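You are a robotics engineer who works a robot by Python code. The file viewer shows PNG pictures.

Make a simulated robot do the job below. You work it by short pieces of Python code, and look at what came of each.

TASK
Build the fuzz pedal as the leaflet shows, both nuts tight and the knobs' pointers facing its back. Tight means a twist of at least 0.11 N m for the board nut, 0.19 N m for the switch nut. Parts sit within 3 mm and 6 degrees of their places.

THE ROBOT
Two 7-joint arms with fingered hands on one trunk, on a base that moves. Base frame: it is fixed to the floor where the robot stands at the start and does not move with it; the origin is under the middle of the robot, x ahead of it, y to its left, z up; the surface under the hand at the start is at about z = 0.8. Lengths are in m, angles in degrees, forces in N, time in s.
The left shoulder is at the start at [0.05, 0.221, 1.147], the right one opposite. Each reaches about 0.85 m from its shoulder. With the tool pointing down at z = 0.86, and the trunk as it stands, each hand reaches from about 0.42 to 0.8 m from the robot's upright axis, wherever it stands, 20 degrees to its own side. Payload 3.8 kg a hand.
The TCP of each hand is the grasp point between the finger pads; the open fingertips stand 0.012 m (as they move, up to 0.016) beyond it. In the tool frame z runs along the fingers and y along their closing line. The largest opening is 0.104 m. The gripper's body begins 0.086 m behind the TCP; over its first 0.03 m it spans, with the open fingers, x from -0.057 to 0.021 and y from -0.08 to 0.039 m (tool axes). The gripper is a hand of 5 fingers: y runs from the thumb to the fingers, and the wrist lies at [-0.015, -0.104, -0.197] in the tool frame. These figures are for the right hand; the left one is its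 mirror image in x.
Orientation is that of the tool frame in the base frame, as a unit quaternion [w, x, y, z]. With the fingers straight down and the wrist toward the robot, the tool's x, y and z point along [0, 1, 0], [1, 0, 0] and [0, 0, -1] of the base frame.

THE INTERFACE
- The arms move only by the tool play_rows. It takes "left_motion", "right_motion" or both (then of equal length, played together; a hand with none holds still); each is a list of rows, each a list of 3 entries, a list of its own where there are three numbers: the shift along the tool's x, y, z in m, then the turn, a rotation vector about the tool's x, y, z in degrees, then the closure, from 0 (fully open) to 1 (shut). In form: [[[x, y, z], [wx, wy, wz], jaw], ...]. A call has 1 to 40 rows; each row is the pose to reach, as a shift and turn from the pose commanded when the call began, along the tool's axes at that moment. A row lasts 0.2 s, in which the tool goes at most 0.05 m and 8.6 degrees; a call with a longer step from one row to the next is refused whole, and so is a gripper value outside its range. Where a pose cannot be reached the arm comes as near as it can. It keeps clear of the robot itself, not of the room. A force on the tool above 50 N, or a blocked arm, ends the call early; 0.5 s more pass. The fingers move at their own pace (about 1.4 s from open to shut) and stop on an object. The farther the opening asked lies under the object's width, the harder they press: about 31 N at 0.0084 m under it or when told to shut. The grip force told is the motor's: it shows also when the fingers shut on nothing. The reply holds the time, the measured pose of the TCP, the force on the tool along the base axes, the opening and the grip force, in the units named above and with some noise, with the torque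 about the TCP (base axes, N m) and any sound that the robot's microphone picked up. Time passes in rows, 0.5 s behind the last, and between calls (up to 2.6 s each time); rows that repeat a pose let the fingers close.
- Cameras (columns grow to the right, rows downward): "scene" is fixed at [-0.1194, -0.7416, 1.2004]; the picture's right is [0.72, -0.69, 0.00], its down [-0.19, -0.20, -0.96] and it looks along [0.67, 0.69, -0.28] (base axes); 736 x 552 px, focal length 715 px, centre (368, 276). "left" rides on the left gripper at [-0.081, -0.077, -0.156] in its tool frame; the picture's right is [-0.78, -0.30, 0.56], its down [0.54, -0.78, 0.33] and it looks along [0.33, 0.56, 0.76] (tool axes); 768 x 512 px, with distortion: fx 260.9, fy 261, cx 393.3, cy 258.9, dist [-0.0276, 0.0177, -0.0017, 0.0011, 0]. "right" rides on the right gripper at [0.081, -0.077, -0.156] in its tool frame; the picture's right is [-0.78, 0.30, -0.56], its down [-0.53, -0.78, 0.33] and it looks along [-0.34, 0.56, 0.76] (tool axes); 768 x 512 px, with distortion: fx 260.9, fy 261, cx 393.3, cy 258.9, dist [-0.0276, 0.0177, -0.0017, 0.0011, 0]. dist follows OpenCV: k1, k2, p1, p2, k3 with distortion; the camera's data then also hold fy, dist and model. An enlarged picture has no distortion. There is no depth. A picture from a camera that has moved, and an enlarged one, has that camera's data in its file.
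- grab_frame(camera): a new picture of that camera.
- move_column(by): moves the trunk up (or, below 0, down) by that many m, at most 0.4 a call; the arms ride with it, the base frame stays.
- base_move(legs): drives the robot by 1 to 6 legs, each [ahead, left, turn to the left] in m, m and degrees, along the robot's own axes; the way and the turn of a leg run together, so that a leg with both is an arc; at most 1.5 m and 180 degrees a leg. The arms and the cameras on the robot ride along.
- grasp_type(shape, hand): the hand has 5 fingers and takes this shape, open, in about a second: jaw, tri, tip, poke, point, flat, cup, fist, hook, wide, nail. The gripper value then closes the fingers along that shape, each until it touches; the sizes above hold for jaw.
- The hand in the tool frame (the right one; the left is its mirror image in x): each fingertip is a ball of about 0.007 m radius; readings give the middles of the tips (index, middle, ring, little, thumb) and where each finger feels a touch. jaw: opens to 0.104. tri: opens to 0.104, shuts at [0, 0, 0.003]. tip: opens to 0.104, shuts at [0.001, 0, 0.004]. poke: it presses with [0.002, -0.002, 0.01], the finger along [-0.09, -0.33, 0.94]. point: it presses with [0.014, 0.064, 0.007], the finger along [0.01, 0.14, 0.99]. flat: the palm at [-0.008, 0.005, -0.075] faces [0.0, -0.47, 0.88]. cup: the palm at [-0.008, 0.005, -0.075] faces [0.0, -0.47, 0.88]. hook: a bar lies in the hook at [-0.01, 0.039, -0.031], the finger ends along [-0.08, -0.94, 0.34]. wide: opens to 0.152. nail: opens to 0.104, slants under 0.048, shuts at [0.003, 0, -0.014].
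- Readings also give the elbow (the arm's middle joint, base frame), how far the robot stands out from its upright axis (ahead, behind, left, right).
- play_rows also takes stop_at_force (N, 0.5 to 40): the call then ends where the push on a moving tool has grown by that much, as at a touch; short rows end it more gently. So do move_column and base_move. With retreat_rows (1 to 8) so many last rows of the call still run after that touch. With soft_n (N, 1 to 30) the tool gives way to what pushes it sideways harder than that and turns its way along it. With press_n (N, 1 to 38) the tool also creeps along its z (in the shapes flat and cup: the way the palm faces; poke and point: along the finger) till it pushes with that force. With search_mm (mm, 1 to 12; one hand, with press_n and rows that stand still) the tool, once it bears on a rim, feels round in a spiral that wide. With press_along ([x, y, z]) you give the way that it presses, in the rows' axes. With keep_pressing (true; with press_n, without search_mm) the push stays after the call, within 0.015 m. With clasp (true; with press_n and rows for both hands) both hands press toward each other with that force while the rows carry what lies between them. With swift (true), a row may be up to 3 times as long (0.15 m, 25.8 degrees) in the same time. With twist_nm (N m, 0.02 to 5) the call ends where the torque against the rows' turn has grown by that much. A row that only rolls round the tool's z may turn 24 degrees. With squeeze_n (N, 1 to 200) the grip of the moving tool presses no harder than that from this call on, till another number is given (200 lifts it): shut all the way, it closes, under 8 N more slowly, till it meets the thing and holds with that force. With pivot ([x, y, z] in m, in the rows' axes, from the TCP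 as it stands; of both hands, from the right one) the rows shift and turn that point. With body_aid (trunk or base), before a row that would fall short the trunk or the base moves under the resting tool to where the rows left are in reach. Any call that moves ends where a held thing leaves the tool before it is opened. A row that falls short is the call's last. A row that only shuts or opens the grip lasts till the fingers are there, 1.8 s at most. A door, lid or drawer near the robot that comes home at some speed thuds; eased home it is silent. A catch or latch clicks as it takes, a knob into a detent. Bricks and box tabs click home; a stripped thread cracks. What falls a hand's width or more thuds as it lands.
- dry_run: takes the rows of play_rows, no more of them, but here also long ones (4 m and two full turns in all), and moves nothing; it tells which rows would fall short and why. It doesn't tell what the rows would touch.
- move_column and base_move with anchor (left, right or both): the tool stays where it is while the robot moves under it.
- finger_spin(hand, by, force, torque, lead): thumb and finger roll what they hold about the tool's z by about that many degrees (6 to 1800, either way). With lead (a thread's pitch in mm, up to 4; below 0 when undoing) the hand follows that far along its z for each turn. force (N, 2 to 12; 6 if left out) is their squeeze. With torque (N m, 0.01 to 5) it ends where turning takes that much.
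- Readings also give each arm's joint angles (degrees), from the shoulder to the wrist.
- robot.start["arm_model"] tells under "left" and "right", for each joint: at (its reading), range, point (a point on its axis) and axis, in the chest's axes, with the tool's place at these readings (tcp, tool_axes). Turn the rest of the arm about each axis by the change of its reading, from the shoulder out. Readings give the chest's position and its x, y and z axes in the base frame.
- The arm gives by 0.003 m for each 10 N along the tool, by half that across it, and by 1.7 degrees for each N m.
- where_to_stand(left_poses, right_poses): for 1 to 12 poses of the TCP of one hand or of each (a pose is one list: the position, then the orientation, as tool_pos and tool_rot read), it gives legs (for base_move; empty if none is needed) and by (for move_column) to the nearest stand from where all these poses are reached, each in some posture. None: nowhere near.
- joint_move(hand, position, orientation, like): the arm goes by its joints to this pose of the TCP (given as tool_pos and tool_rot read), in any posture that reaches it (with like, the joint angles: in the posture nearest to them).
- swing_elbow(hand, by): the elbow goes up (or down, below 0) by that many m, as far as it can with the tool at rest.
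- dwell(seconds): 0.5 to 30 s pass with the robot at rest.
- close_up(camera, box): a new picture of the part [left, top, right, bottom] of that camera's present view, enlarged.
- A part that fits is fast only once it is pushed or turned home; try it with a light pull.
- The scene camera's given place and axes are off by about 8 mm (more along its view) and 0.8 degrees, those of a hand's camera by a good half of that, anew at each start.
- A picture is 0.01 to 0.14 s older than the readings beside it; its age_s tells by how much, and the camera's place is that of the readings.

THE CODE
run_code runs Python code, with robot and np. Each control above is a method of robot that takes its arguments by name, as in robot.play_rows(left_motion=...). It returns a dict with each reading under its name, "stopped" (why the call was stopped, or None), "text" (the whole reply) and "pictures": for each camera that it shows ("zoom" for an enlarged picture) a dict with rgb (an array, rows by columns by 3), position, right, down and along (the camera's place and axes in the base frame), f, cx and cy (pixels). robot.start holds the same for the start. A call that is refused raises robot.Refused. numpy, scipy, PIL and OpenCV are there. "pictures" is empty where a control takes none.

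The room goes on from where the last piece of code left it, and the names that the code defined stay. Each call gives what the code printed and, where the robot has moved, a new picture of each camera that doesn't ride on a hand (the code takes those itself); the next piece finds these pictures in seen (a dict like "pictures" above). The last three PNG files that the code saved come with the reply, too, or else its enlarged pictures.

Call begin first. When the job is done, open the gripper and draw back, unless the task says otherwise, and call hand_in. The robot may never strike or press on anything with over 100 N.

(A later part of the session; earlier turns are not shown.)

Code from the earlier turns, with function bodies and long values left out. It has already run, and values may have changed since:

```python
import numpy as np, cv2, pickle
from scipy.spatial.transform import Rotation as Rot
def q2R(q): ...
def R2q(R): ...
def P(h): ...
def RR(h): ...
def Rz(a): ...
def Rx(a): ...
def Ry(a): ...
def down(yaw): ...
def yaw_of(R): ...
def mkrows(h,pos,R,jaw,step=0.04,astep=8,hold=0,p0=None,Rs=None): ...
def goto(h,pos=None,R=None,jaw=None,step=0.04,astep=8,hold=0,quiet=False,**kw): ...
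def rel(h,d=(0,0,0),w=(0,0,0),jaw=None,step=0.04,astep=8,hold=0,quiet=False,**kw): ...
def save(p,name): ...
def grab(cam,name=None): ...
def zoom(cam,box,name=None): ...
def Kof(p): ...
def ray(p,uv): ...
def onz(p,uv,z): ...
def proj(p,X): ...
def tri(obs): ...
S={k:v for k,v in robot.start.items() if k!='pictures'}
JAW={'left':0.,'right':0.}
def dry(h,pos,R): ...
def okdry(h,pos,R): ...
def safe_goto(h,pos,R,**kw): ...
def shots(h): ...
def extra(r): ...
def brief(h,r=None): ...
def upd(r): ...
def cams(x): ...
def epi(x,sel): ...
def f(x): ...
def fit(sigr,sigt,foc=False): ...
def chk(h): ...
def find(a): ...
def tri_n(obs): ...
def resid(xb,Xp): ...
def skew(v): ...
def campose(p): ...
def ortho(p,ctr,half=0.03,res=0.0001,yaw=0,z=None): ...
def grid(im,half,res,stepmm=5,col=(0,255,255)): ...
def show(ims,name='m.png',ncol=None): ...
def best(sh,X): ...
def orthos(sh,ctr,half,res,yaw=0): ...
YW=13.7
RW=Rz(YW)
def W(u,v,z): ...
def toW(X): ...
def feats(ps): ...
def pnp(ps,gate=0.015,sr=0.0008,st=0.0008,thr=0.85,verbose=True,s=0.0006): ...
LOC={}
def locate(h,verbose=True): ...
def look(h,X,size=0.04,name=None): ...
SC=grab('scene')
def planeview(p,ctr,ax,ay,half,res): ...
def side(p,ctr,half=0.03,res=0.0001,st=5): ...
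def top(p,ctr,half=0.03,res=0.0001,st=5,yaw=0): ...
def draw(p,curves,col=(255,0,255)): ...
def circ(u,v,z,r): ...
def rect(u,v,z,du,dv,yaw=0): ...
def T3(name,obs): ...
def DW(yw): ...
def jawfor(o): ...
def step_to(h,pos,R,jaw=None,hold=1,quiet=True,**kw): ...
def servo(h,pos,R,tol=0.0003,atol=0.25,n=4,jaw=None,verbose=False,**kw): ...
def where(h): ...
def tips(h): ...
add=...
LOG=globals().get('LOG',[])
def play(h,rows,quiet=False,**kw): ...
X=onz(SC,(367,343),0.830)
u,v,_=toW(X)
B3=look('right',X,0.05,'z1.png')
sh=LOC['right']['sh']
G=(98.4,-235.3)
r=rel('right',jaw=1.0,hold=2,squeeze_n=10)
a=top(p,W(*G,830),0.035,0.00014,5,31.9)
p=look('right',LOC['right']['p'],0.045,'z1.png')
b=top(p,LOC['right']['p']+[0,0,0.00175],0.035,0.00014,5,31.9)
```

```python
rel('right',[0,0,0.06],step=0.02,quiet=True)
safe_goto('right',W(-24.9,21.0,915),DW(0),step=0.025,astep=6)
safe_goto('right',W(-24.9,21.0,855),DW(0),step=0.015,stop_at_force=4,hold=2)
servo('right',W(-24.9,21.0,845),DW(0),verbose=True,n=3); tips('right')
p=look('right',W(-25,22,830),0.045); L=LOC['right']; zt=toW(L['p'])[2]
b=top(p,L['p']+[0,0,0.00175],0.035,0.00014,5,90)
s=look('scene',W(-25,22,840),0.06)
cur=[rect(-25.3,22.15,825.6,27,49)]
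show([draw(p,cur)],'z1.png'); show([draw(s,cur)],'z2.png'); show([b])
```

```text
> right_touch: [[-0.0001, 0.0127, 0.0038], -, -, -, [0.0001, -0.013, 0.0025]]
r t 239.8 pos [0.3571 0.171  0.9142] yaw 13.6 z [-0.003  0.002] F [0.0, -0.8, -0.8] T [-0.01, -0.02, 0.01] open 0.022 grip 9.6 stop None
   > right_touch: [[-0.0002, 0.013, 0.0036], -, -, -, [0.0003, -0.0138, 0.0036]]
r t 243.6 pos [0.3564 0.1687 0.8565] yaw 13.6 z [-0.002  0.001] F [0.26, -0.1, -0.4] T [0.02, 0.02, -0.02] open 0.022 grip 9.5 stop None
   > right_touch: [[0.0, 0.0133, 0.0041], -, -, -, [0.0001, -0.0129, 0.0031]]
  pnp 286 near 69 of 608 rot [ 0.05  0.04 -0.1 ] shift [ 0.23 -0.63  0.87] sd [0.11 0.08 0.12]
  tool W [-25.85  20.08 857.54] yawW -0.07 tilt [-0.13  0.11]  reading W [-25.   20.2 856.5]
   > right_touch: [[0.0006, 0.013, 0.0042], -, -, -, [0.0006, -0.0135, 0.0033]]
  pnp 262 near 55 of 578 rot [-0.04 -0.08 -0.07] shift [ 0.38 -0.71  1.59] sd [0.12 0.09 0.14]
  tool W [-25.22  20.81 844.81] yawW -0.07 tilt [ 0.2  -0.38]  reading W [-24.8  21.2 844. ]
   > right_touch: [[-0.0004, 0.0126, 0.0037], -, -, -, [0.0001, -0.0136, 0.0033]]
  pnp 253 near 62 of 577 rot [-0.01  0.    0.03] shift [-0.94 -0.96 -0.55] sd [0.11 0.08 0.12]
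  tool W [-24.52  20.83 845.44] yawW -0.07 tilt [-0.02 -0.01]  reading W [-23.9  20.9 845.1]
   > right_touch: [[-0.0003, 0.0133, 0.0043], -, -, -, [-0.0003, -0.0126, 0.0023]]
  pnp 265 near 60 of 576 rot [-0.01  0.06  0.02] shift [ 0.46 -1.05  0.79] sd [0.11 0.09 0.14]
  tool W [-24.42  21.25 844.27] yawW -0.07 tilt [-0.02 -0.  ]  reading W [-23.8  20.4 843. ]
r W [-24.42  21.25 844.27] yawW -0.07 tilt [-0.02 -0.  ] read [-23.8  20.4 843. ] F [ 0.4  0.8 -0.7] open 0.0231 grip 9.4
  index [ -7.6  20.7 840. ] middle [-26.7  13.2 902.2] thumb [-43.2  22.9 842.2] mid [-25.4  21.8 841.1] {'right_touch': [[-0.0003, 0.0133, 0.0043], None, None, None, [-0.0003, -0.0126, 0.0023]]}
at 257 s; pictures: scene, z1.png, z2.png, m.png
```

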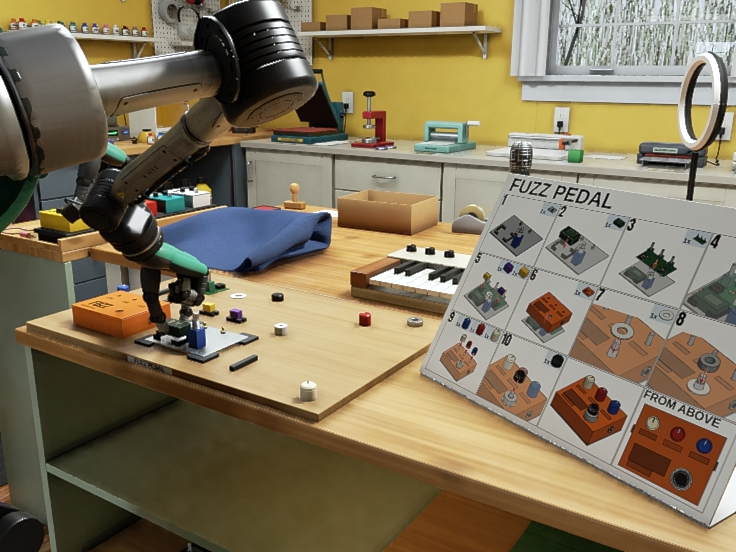

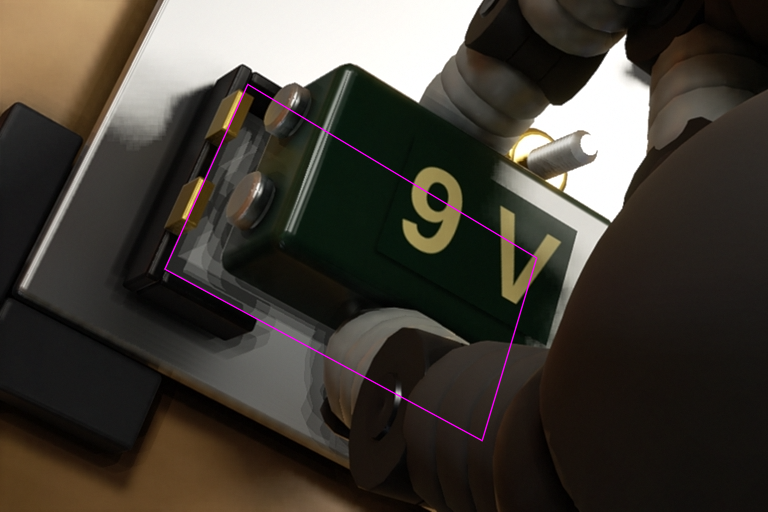

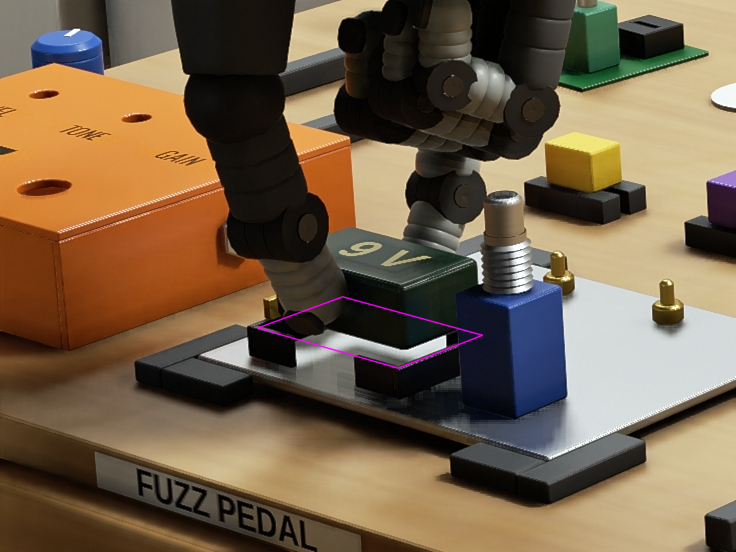

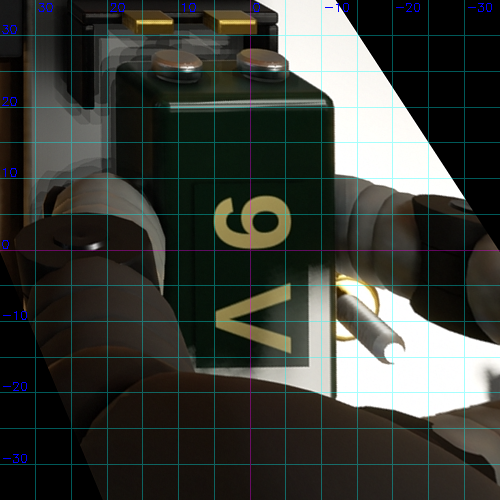

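```python
step_to('right',W(-24.9,21.25,842),DW(-0.5),hold=1); locate('right')
r=step_to('right',W(-24.9,21.25,830.5),DW(-0.5),step=0.002,stop_at_force=4,hold=1,quiet=False)
locate('right'); tips('right')
p=look('right',W(-25,22,830),0.045); s=look('scene',W(-25,22,835),0.06)
show([draw(p,cur)],'z1.png'); save(s,'z2.png')
```

```text
> right_touch: [[-0.0004, 0.0131, 0.0037], -, -, -, [0.0002, -0.0124, 0.0032]]
  pnp 264 near 60 of 571 rot [ 0.03 -0.03 -0.05] shift [-0.32  0.    0.27] sd [0.11 0.09 0.12]
  tool W [-24.53  20.68 842.57] yawW -0.08 tilt [-0.02 -0.01]  reading W [-23.2  19.6 841.8]
r t 263.1 pos [0.3557 0.1702 0.8397] yaw 13.7 z [0. 0.] F [-1.3, 0.2, 0.4] T [-0.04, 0.0, 0.0] open 0.0226 grip 10.5 stop stopped in row 3 (right hand): the force on the tool changed by as much as was asked; the commanded pose now lies on the row's line, as far along as the tool got
   > right_touch: [[-0.0001, 0.0129, 0.0045], -, -, -, [-0.0008, -0.0133, 0.0023]]
   > stopped in row 3 (right hand): the force on the tool changed by as much as was asked; the commanded pose now lies on the row's line, as far along as the tool got
  pnp 256 near 56 of 581 rot [-0.   -0.02 -0.07] shift [ 0.23 -0.52  1.35] sd [0.11 0.09 0.14]
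  tool W [-24.99  21.11 841.34] yawW -0.06 tilt [-0.02 -0.01]  reading W [-25.4  21.8 839.7]
  index [ -8.2  20.6 837. ] middle [-28.4  12.7 900.4] thumb [-44.3  21.2 839. ] mid [-26.2  20.9 838. ] {'right_touch': [[-0.0001, 0.0129, 0.0045], None, None, None, [-0.0008, -0.0133, 0.0023]]}
at 266 s; pictures: scene, z1.png, z2.png
```

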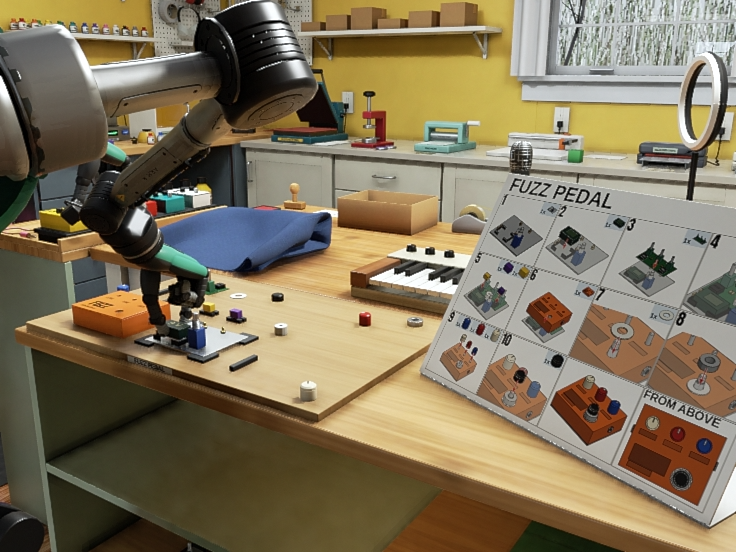

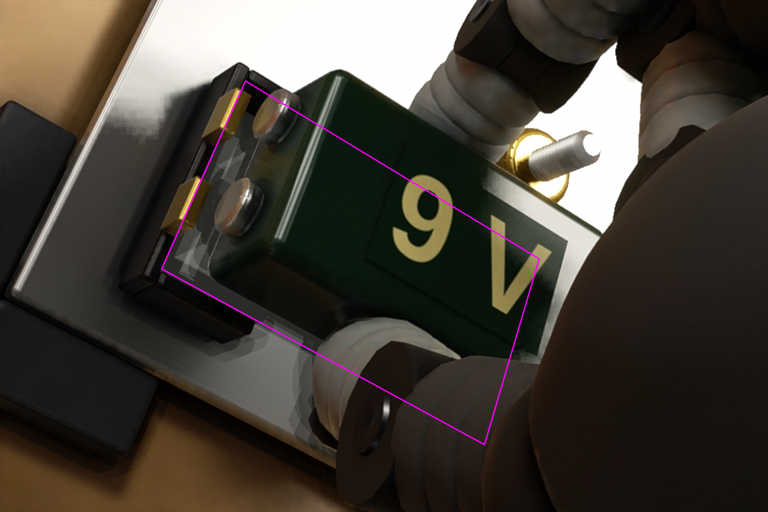

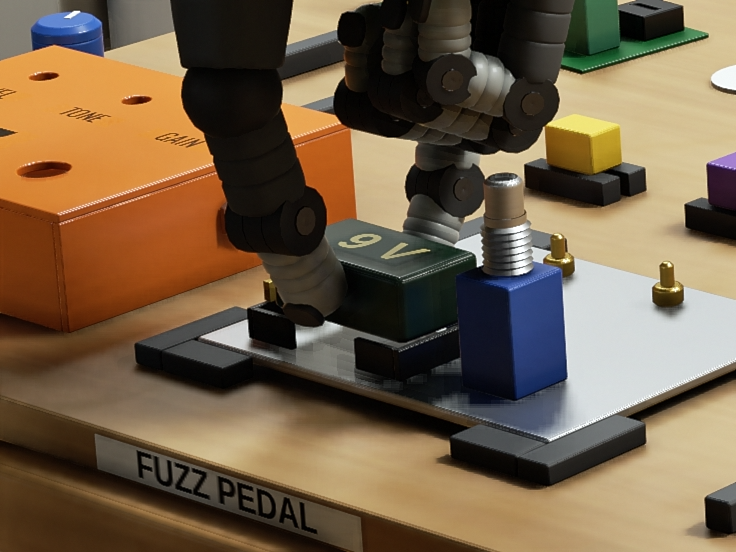

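```python
add=r'''
def extra(r):
    known=('t:','left_','right_','trunk travel','robot x','stands out','chest ','left joints allow','right joints allow')
    for l in r['text'].split('\n'):
        if not l.startswith(known): print('   >',l[:260])
def brief(h,r=None):
    R=RR(h)
    print(h[0],'t',S['t'],'readW',toW(P(h)).round(1),'yawW %.1f'%(yaw_of(R)-YW),'F',np.round(RW.T@np.array(S.get(h+'_mean force') or S[h+'_ft_force']),1),'T',S[h+'_ft_torque'],'open',S[h+'_opening'],'grip',S[h+'_gripper_force'])
'''
exec(add); open('lib.py','a').write(add)
zt=toW(LOC['right']['p'])[2]
show([top(p,W(-25.3,22.15,zt+1.85),(0.02,0.032),0.00008,2),top(p,W(-25.3,22.15,825.6),(0.02,0.032),0.00008,2),top(s,W(-25.3,22.15,zt+1.85),(0.02,0.032),0.00008,2),top(s,W(-25.3,22.15,825.6),(0.02,0.032),0.00008,2)],ncol=2)
```

```text
at 266 s; pictures: m.png
```

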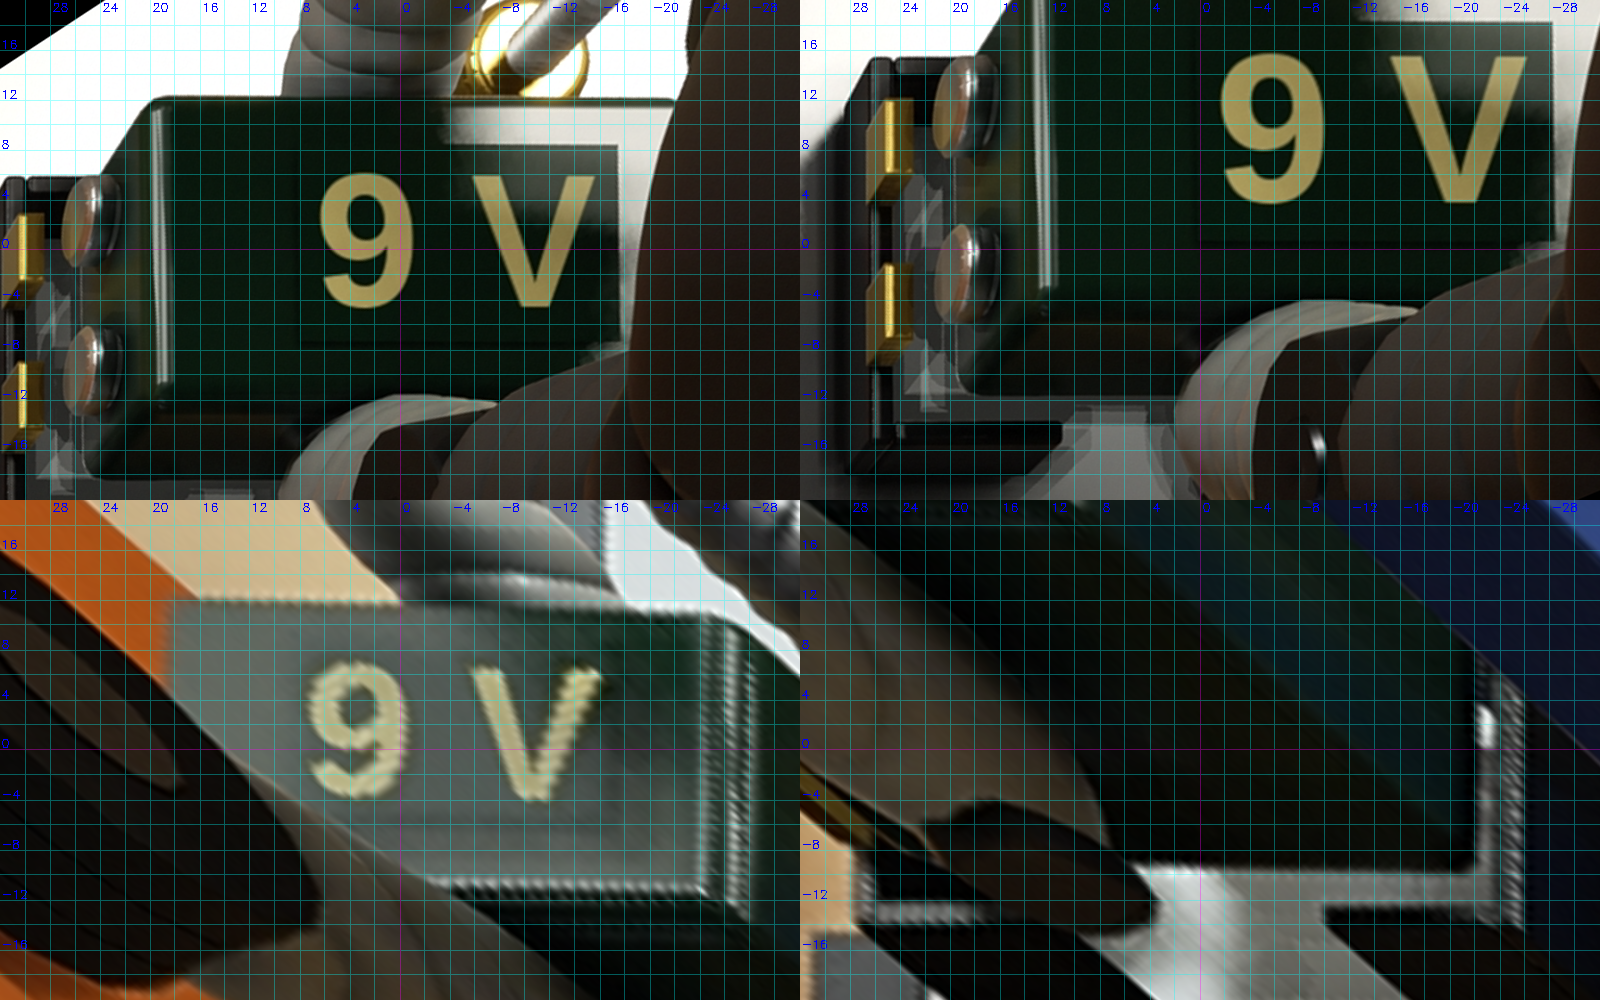

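```python
rel('right',RW@[0,0.0005,0],hold=1,quiet=True); locate('right')
still=lambda h,n=3,j=None:[[[0,0,0],[0,0,0],JAW[h] if j is None else j]]*n
r=play('right',still('right',6),press_n=4,search_mm=2)
locate('right'); tips('right')
p=look('right',W(-25,22,830),0.045); s=look('scene',W(-25,22,835),0.06)
save(p,'z1.png'); save(s,'z2.png')
```

```text
pnp 249 near 58 of 555 rot [ 0.01 -0.   -0.08] shift [ 0.56 -0.84  0.63] sd [0.11 0.09 0.13]
  tool W [-24.84  22.05 840.82] yawW -0.08 tilt [-0.01 -0.01]  reading W [-24.   21.9 839.8]
r t 289.3 readW [-25.3  22.2 831.1] yawW 0.0 F [-0.4 -0.5  2.1] T [-0.01, 0.02, -0.01] open 0.0223 grip 10.1
   > the right tool went since the first touch: [-0.0003, -0.0009, -0.0008]
  pnp 222 near 39 of 513 rot [0.06 0.08 0.01] shift [ 0.35 -0.01  0.92] sd [0.12 0.1  0.15]
  tool W [-25.44  21.78 832.64] yawW -0.04 tilt [0.13 0.03]  reading W [-25.3  22.2 831.1]
  index [ -8.6  21.3 828.4] middle [-29.   13.4 891.7] thumb [-44.3  22.3 829.5] mid [-26.5  21.8 828.9] {'right_touch': [[0.0008, 0.0128, 0.0033], None, None, None, [-0.0002, -0.0133, 0.0027]]}
at 292 s; pictures: scene, z1.png, z2.png
```

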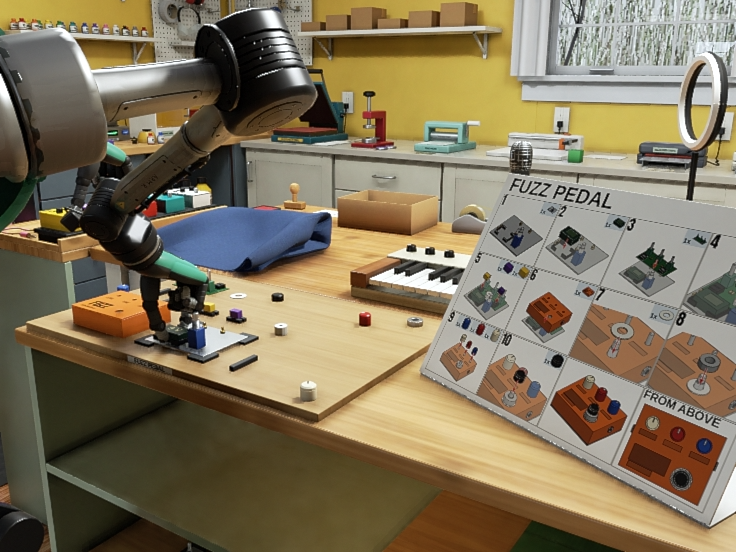

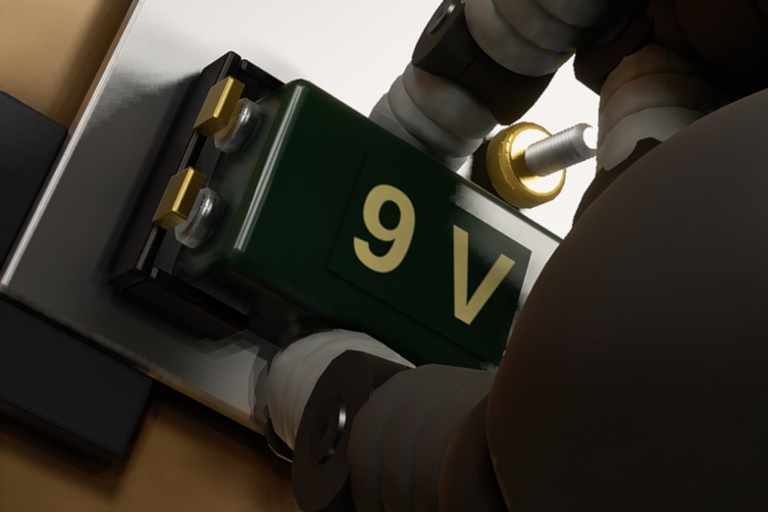

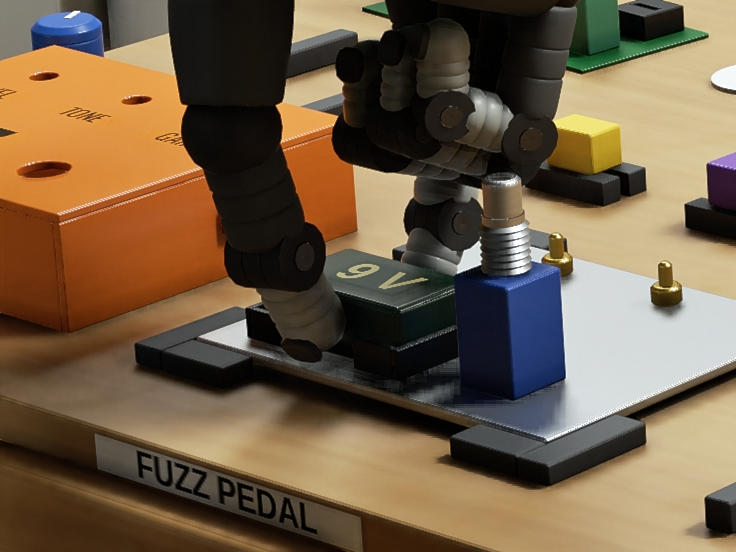

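```python
rel('right',jaw=jawfor(36),hold=1)
rel('right',[0,0,0.09],step=0.015,quiet=True)
safe_goto('right',W(70,-75,925),DW(0),hold=2); locate('right'); print(toW(LOC['right']['pose'][0]))
p=look('right',W(0,0,825),0.095,'z1.png'); s=look('scene',W(-25,22,835),0.06,'z2.png')
show([top(p,W(0,0,817.7),(0.055,0.068),0.000125,5)])
```

```text
r t 296.4 readW [-25.4  20.2 831.3] yawW -0.1 F [-0.1  0.   0.1] T [-0.01, 0.04, -0.02] open 0.0361 grip 0.0
r t 300.0 readW [ 67.1 -74.8 923.7] yawW -0.1 F [ 0.1 -0.1 -0.2] T [0.03, 0.0, -0.01] open 0.0362 grip 0.0
  pnp 356 near 104 of 637 rot [ 0.   -0.01  0.03] shift [-0.   -0.18  0.31] sd [0.12 0.11 0.1 ]
  tool W [ 67.07 -75.08 924.47] yawW -0.09 tilt [ 0.01 -0.04]  reading W [ 67.1 -74.8 923.7]
[ -10.9707    3.0004 1080.3179]
at 303 s; pictures: scene, z1.png, z2.png, m.png
```

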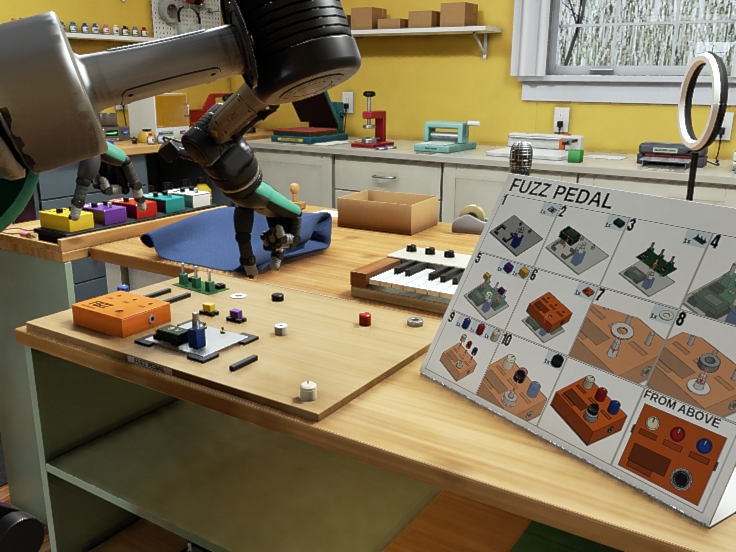

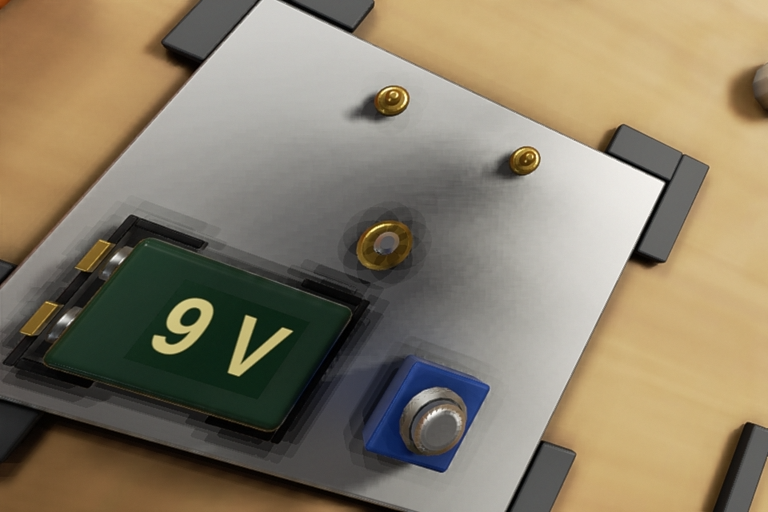

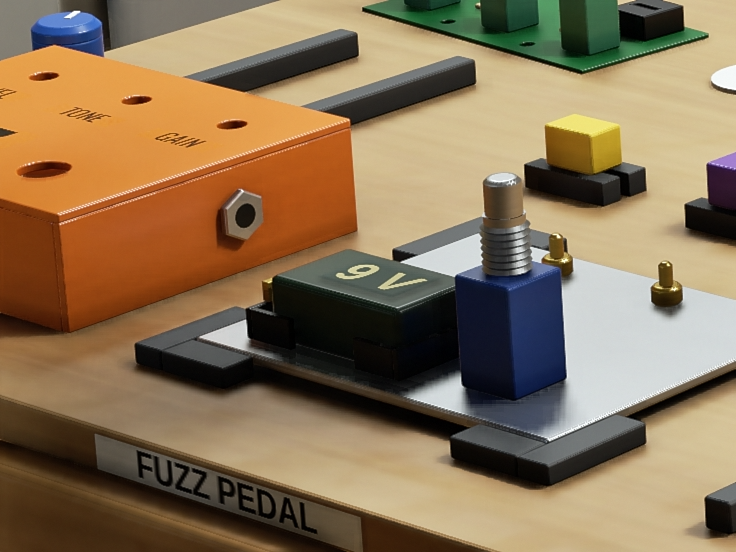

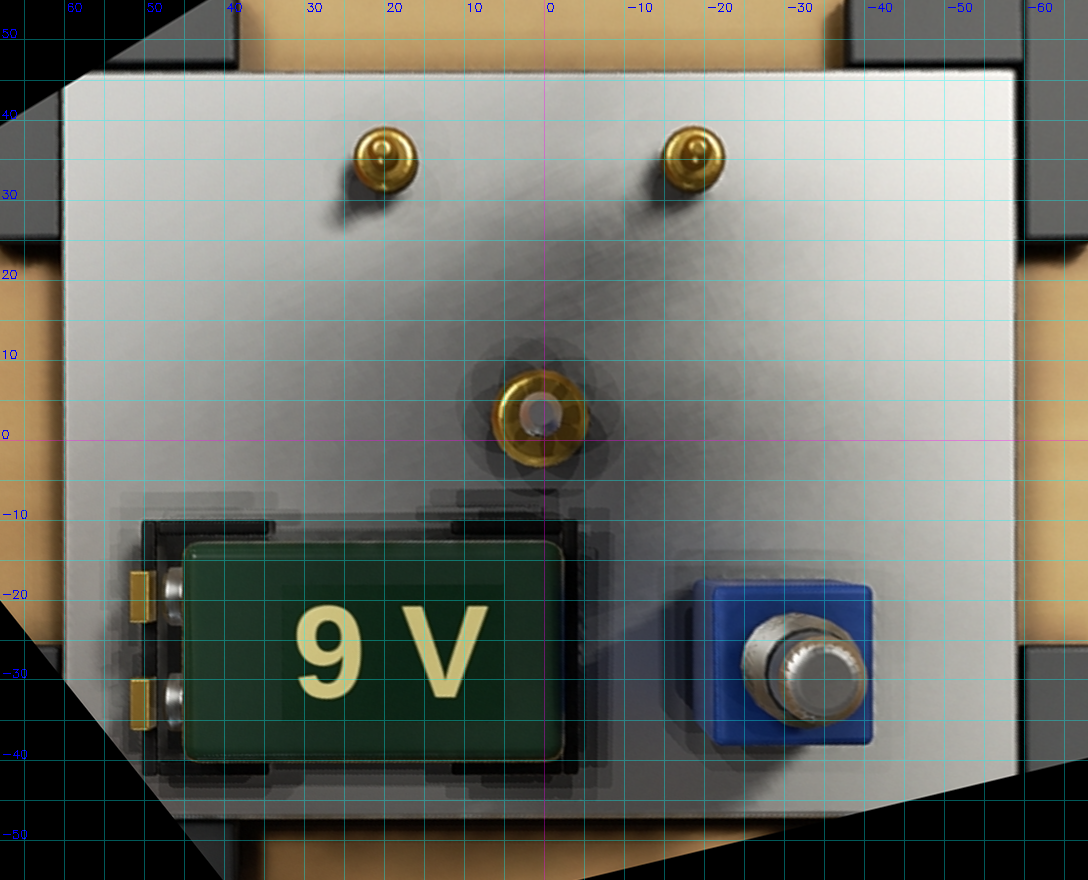

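```python
PT=p
safe_goto('right',W(20,-180,980),DW(0),quiet=True)
safe_goto('left',W(215,285,925),DW(25),hold=2); locate('left'); print(toW(LOC['left']['pose'][0]))
C1=look('left',W(202,205,820),0.075,'z1.png')
safe_goto('left',W(180,200,905),DW(-5),hold=2); locate('left'); print(toW(LOC['left']['pose'][0]))
C2=look('left',W(202,205,825),0.07,'z2.png')
CS=look('scene',W(202,205,830),0.06)
show([top(C1,W(200,203,815.5),(0.04,0.065),0.000125,5)])
```

```text
l t 308.3 readW [215.6 285.4 925.6] yawW 25.0 F [ 0.7  0.4 -0.4] T [-0.01, -0.01, 0.0] open 0.0978 grip 0.1
  pnp 188 near 1 of 275 rot [-0.02 -0.05 -0.04] shift [-0.22 -0.24 -0.19] sd [0.39 0.46 0.41]
  tool W [215.67 284.67 924.64] yawW 24.86 tilt [-0.16  0.12]  reading W [215.6 285.4 925.6]
[ 182.261   176.6309 1082.0946]
l t 312.9 readW [180.1 200.5 905.1] yawW -4.6 F [-0.3 -0.  -0.2] T [0.03, 0.01, -0.01] open 0.0978 grip 0.0
  pnp 211 near 14 of 377 rot [-0.02  0.03  0.01] shift [-0.15 -0.26 -0.36] sd [0.19 0.2  0.45]
  tool W [180.32 199.55 903.97] yawW -4.68 tilt [0.07 0.25]  reading W [180.1 200.5 905.1]
[  97.5883  121.8267 1061.119 ]
at 316 s; pictures: scene, z1.png, z2.png, m.png
```

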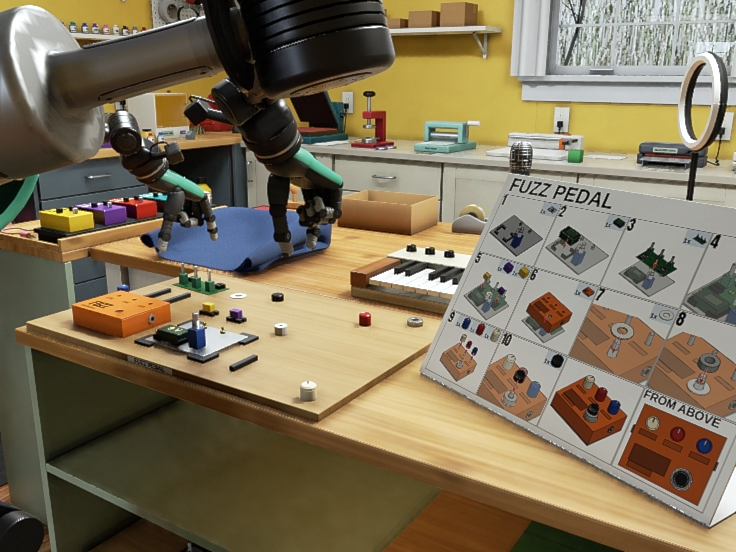

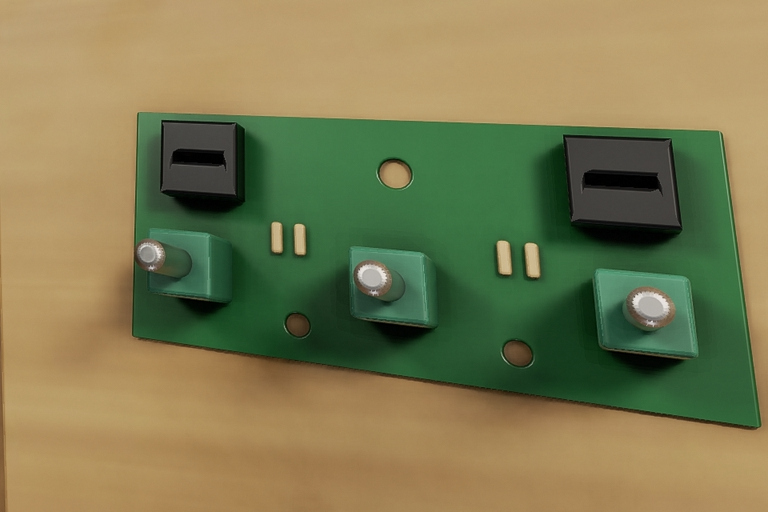

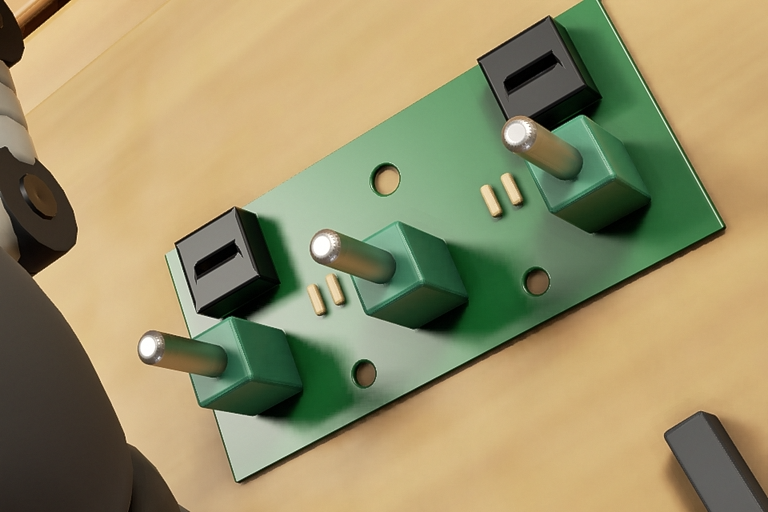

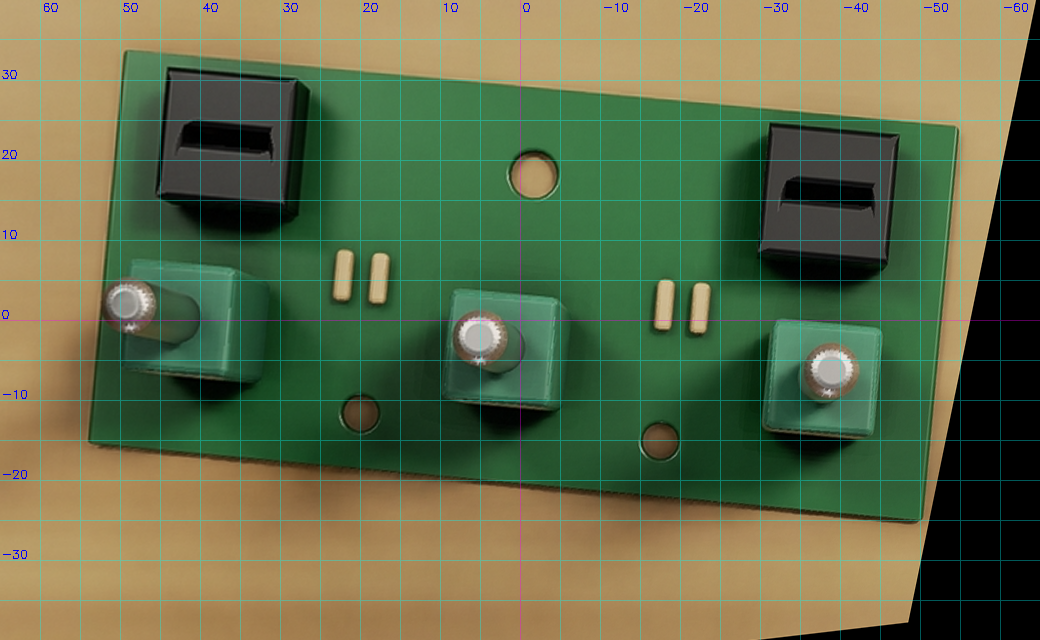

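```python
FB={}
for k,a,b in [('H0',(394.5,173.5),(385,179)),('H1',(297.5,325),(363.5,373.5)),('H2',(517.5,353),(537,281)),
  ('S1',(149,254.5),(148.5,348)),('S2',(370.5,276.5),(322,246)),('S3',(648.5,306),(516.5,132.5)),
  ('K1a',(162,121),(175,243)),('K1b',(238,123),(236,207)),('K2a',(563,135),(477,58)),('K2b',(672,139),(549,16)),('K2c',(676,225),(583,93)),('corner',(133,336),(237,481))]:
    FB[k]=T3(k,[(C1,a),(C2,b)])
show([side(CS,FB['S3']-[0,0,0.015],0.025,0.0001,2),draw(CS,[FB[k] for k in FB])])
for pos,yw in [(W(197,203,900),84.8),(W(197,203,850),84.8)]:
    print(okdry('left',pos,DW(yw)))
print(robot.where_to_stand(left_poses=[list(W(197,203,850))+R2q(DW(84.8)),list(W(25,0,858))+R2q(DW(-90))])['text'])
```

```text
H0 [218.37 201.23 815.02] [0.19, 0.19]
H1 [188.39 222.87 815.35] [0.14, 0.14]
H2 [185.03 185.35 814.49] [0.22, 0.22]
S1 [199.02 240.94 854.83] [0.01, 0.01]
S2 [195.79 203.59 854.53] [0.11, 0.11]
S3 [192.26 165.93 854.54] [0.25, 0.25]
K1a [230.1  244.76 823.18] [0.21, 0.21]
K1b [228.78 229.05 822.72] [0.01, 0.01]
K2a [223.6  171.68 822.87] [0.3, 0.3]
K2b [221.99 156.02 822.86] [0.05, 0.05]
K2c [207.08 158.54 820.6 ] [0.45, 0.45]
corner [184.86 256.81 814.61] [0.28, 0.28]
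(True, 'every row is in reach')
(True, 'every row is in reach')
legs: [[0.075, -0.075, 0.0]]
by: -0.1
at 318 s; pictures: scene, m.png
```

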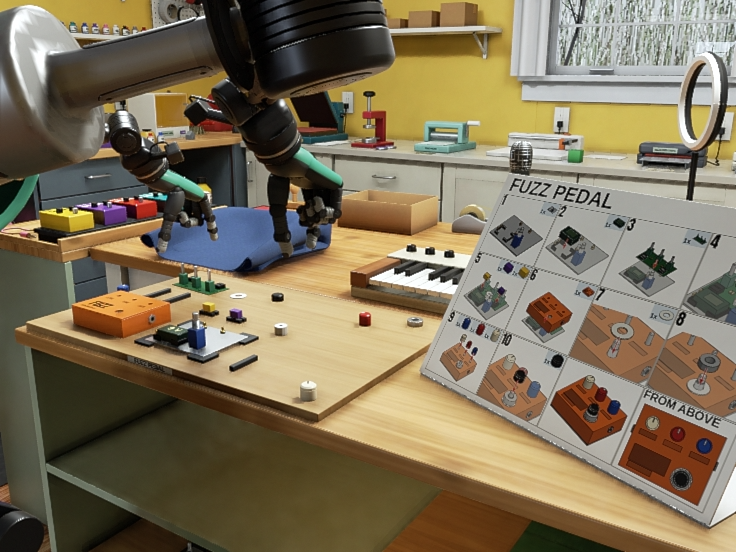

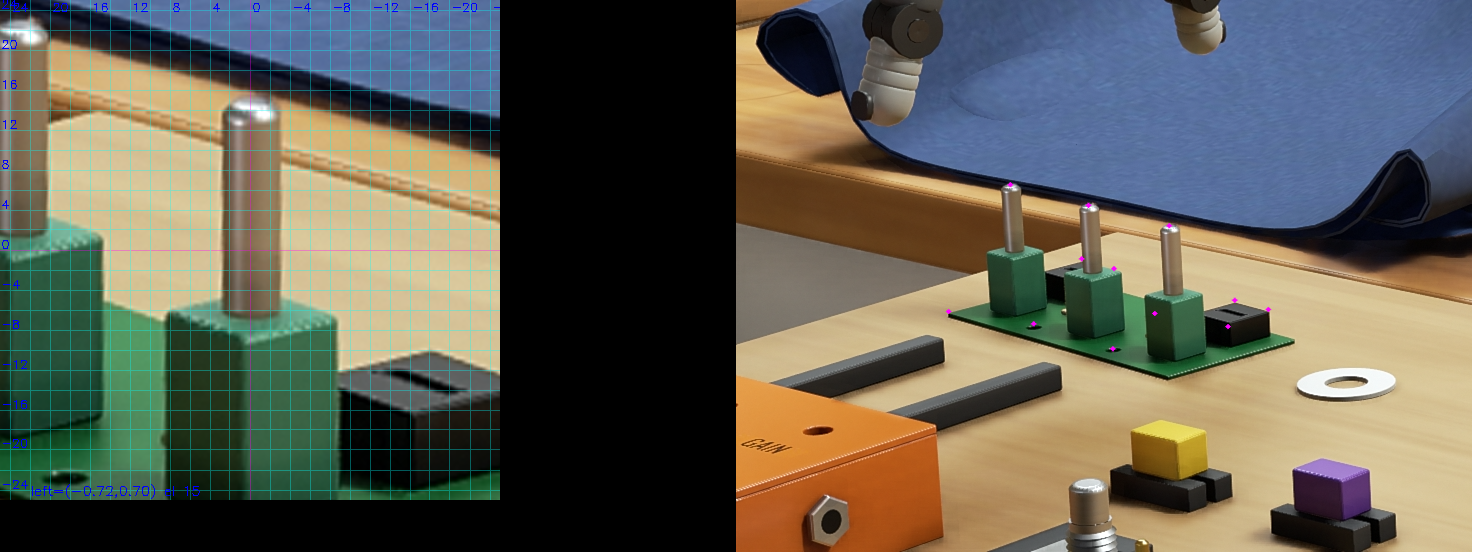

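```python
GB=((FB['S1']+FB['S3'])/2); gu,gv,_=toW(GB); print(gu,gv, np.degrees(np.arctan2(240.94-165.93,199.02-192.26)))
safe_goto('left',W(gu,gv,905),DW(84.8),hold=2); locate('left'); tips('left'); print(S['left_joint angles'],S.get("left joints allow a turn about the tool's z of"))
def path_rows(h,wps,jaw=None,step=0.03,astep=7):
    jaw=JAW[h] if jaw is None else jaw
    p0=P(h);Rs=RR(h); rows=[]; pp=p0; yy=yaw_of(Rs)-YW; yy=(yy+180)%360-180
    for pos,yw in wps:
        n=max(1,int(np.ceil(max(np.linalg.norm(pos-pp)/step,abs(yw-yy)/astep))))
        for i in range(1,n+1):
            q=pp+(pos-pp)*i/n; R=DW(yy+(yw-yy)*i/n)
            rows.append([(Rs.T@(q-p0)).tolist(),np.degrees(Rot.from_matrix(Rs.T@R).as_rotvec()).tolist(),float(jaw)])
        pp=pos;yy=yw
    return rows
rows=path_rows('left',[(W(gu,gv,850),84.8),(W(gu,gv,930),84.8),(W(25,0,930),-90),(W(25,0,858),-90)],step=0.045,astep=8)
print(len(rows),robot.dry_run(left_motion=rows)['text'])
p=look('left',W(gu,gv,840),0.07,'z1.png'); C3=p
```

```text
195.6392358850631 203.43428583256602 84.8503404061053
l t 323.7 readW [191.6 201.5 905.2] yawW 84.2 F [-0.2  0.3 -0. ] T [0.04, 0.0, 0.0] open 0.0978 grip 0.0
   > left hand out of reach, approached as far as the arm can: row 14 (row 14: the arm is stretched; short by 0.005 m and 0.0 degrees)
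  pnp 23 near 2 of 79 rot [-0.01 -0.01 -0.  ] shift [-0.03 -0.24 -0.06] sd [0.55 0.6  0.67]
  tool W [190.58 204.51 905.11] yawW 84.27 tilt [ 0.93 -0.52]  reading W [191.6 201.5 905.2]
  index [196.6 262.4 902.7] middle [180.5 202.4 952.3] thumb [185.4 145.7 903.4] mid [191.  204.1 903. ] {}
[91.5, -7.4, -71.6, 9.9, 33.2, -93.8, 101.0] [150.0, 0.0]
28 left hand would fall short: row 1, 2, 3, 4 (row 1: the arm is stretched; short by 0.019 m and 1.0 degrees; another posture of the arm reaches the last pose; with body_aid the robot looks for a place from which the rows are in reach)
left fingertips at the last pose, as now bent (base frame): [[0.428, 0.106, 0.857], [0.422, 0.168, 0.906], [0.437, 0.175, 0.914], [0.447, 0.18, 0.92], [0.399, 0.219, 0.857]]
at 326 s; pictures: scene, z1.png
```

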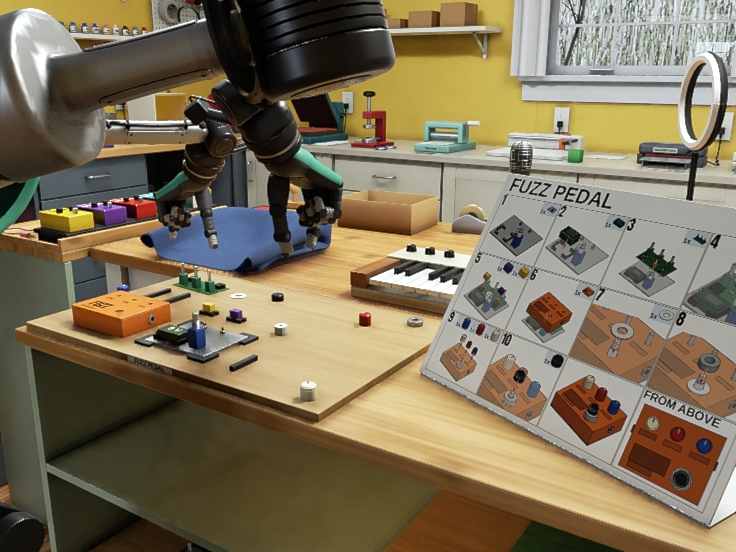

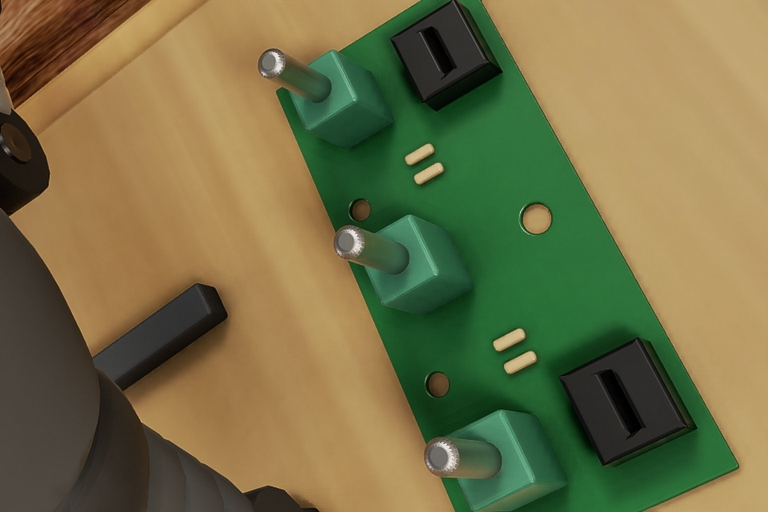

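```python
goto('left',W(110,220,960),DW(80))
safe_goto('right',W(-30,-150,1000),DW(0),quiet=True)
r=upd(robot.base_move(legs=[[0.06,-0.03,0]])); extra(r); print(S['robot x, y, heading'],S['stands out'])
r=upd(robot.move_column(by=-0.04)); extra(r); print(S['chest position'],S['chest axes'],S['stands out'])
brief('left'); brief('right')
safe_goto('left',W(gu,gv,905),DW(84.8),hold=2); locate('left'); tips('left'); print(S['left_joint angles'],S.get("left joints allow a turn about the tool's z of"))
rows=path_rows('left',[(W(gu,gv,850),84.8),(W(gu,gv,930),84.8),(W(25,0,930),-90),(W(25,0,858),-90)],step=0.045,astep=8)
print(len(rows),robot.dry_run(left_motion=rows)['text'])
```

```text
l t 329.4 readW [114.3 219.5 959.6] yawW 80.7 F [-0.5  0.  -0.1] T [-0.02, 0.02, 0.05] open 0.0978 grip 0.1
[-0.0211, 0.0254, 13.6] [0.63, 0.366, 0.404, 0.519]
[-0.0085, 0.044, 1.1115] [[0.9557, 0.2305, -0.1829], [-0.2369, 0.9714, -0.0137], [0.1745, 0.0565, 0.983]] [0.627, 0.367, 0.416, 0.524]
l t 333.4 readW [170.  189.7 921.9] yawW 80.4 F [ 0.2 -1.1  0.4] T [0.03, -0.02, 0.01] open 0.0978 grip 0.1
r t 333.4 readW [  28.  -180.8  961. ] yawW -0.2 F [-0.5 -0.5  0.4] T [-0.03, -0.01, 0.03] open 0.0362 grip 0.1
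l t 335.4 readW [198.3 203.8 902.1] yawW 85.1 F [ 0.6  0.1 -0.1] T [-0.03, 0.02, 0.01] open 0.0978 grip 0.1
  pnp 26 near 9 of 73 rot [ 0.01 -0.03  0.  ] shift [-0.13  0.42  0.52] sd [0.27 0.29 0.39]
  tool W [197.93 203.49 902.79] yawW 85.08 tilt [-0.35  0.01]  reading W [198.3 203.8 902.1]
  index [203.1 261.5 900.8] middle [188.9 200.8 950.1] thumb [193.5 144.6 900.6] mid [198.3 203.1 900.7] {}
[100.8, 23.6, -90.7, 65.4, 58.8, -111.4, 120.7] [190.0, -40.0]
28 every row is in reach
left fingertips at the last pose, as now bent (base frame): [[0.422, 0.105, 0.857], [0.416, 0.167, 0.906], [0.431, 0.174, 0.914], [0.441, 0.178, 0.921], [0.395, 0.219, 0.857]]
at 338 s; pictures: scene, 543_zoom.png, 544_zoom.png, 545_zoom.png
```

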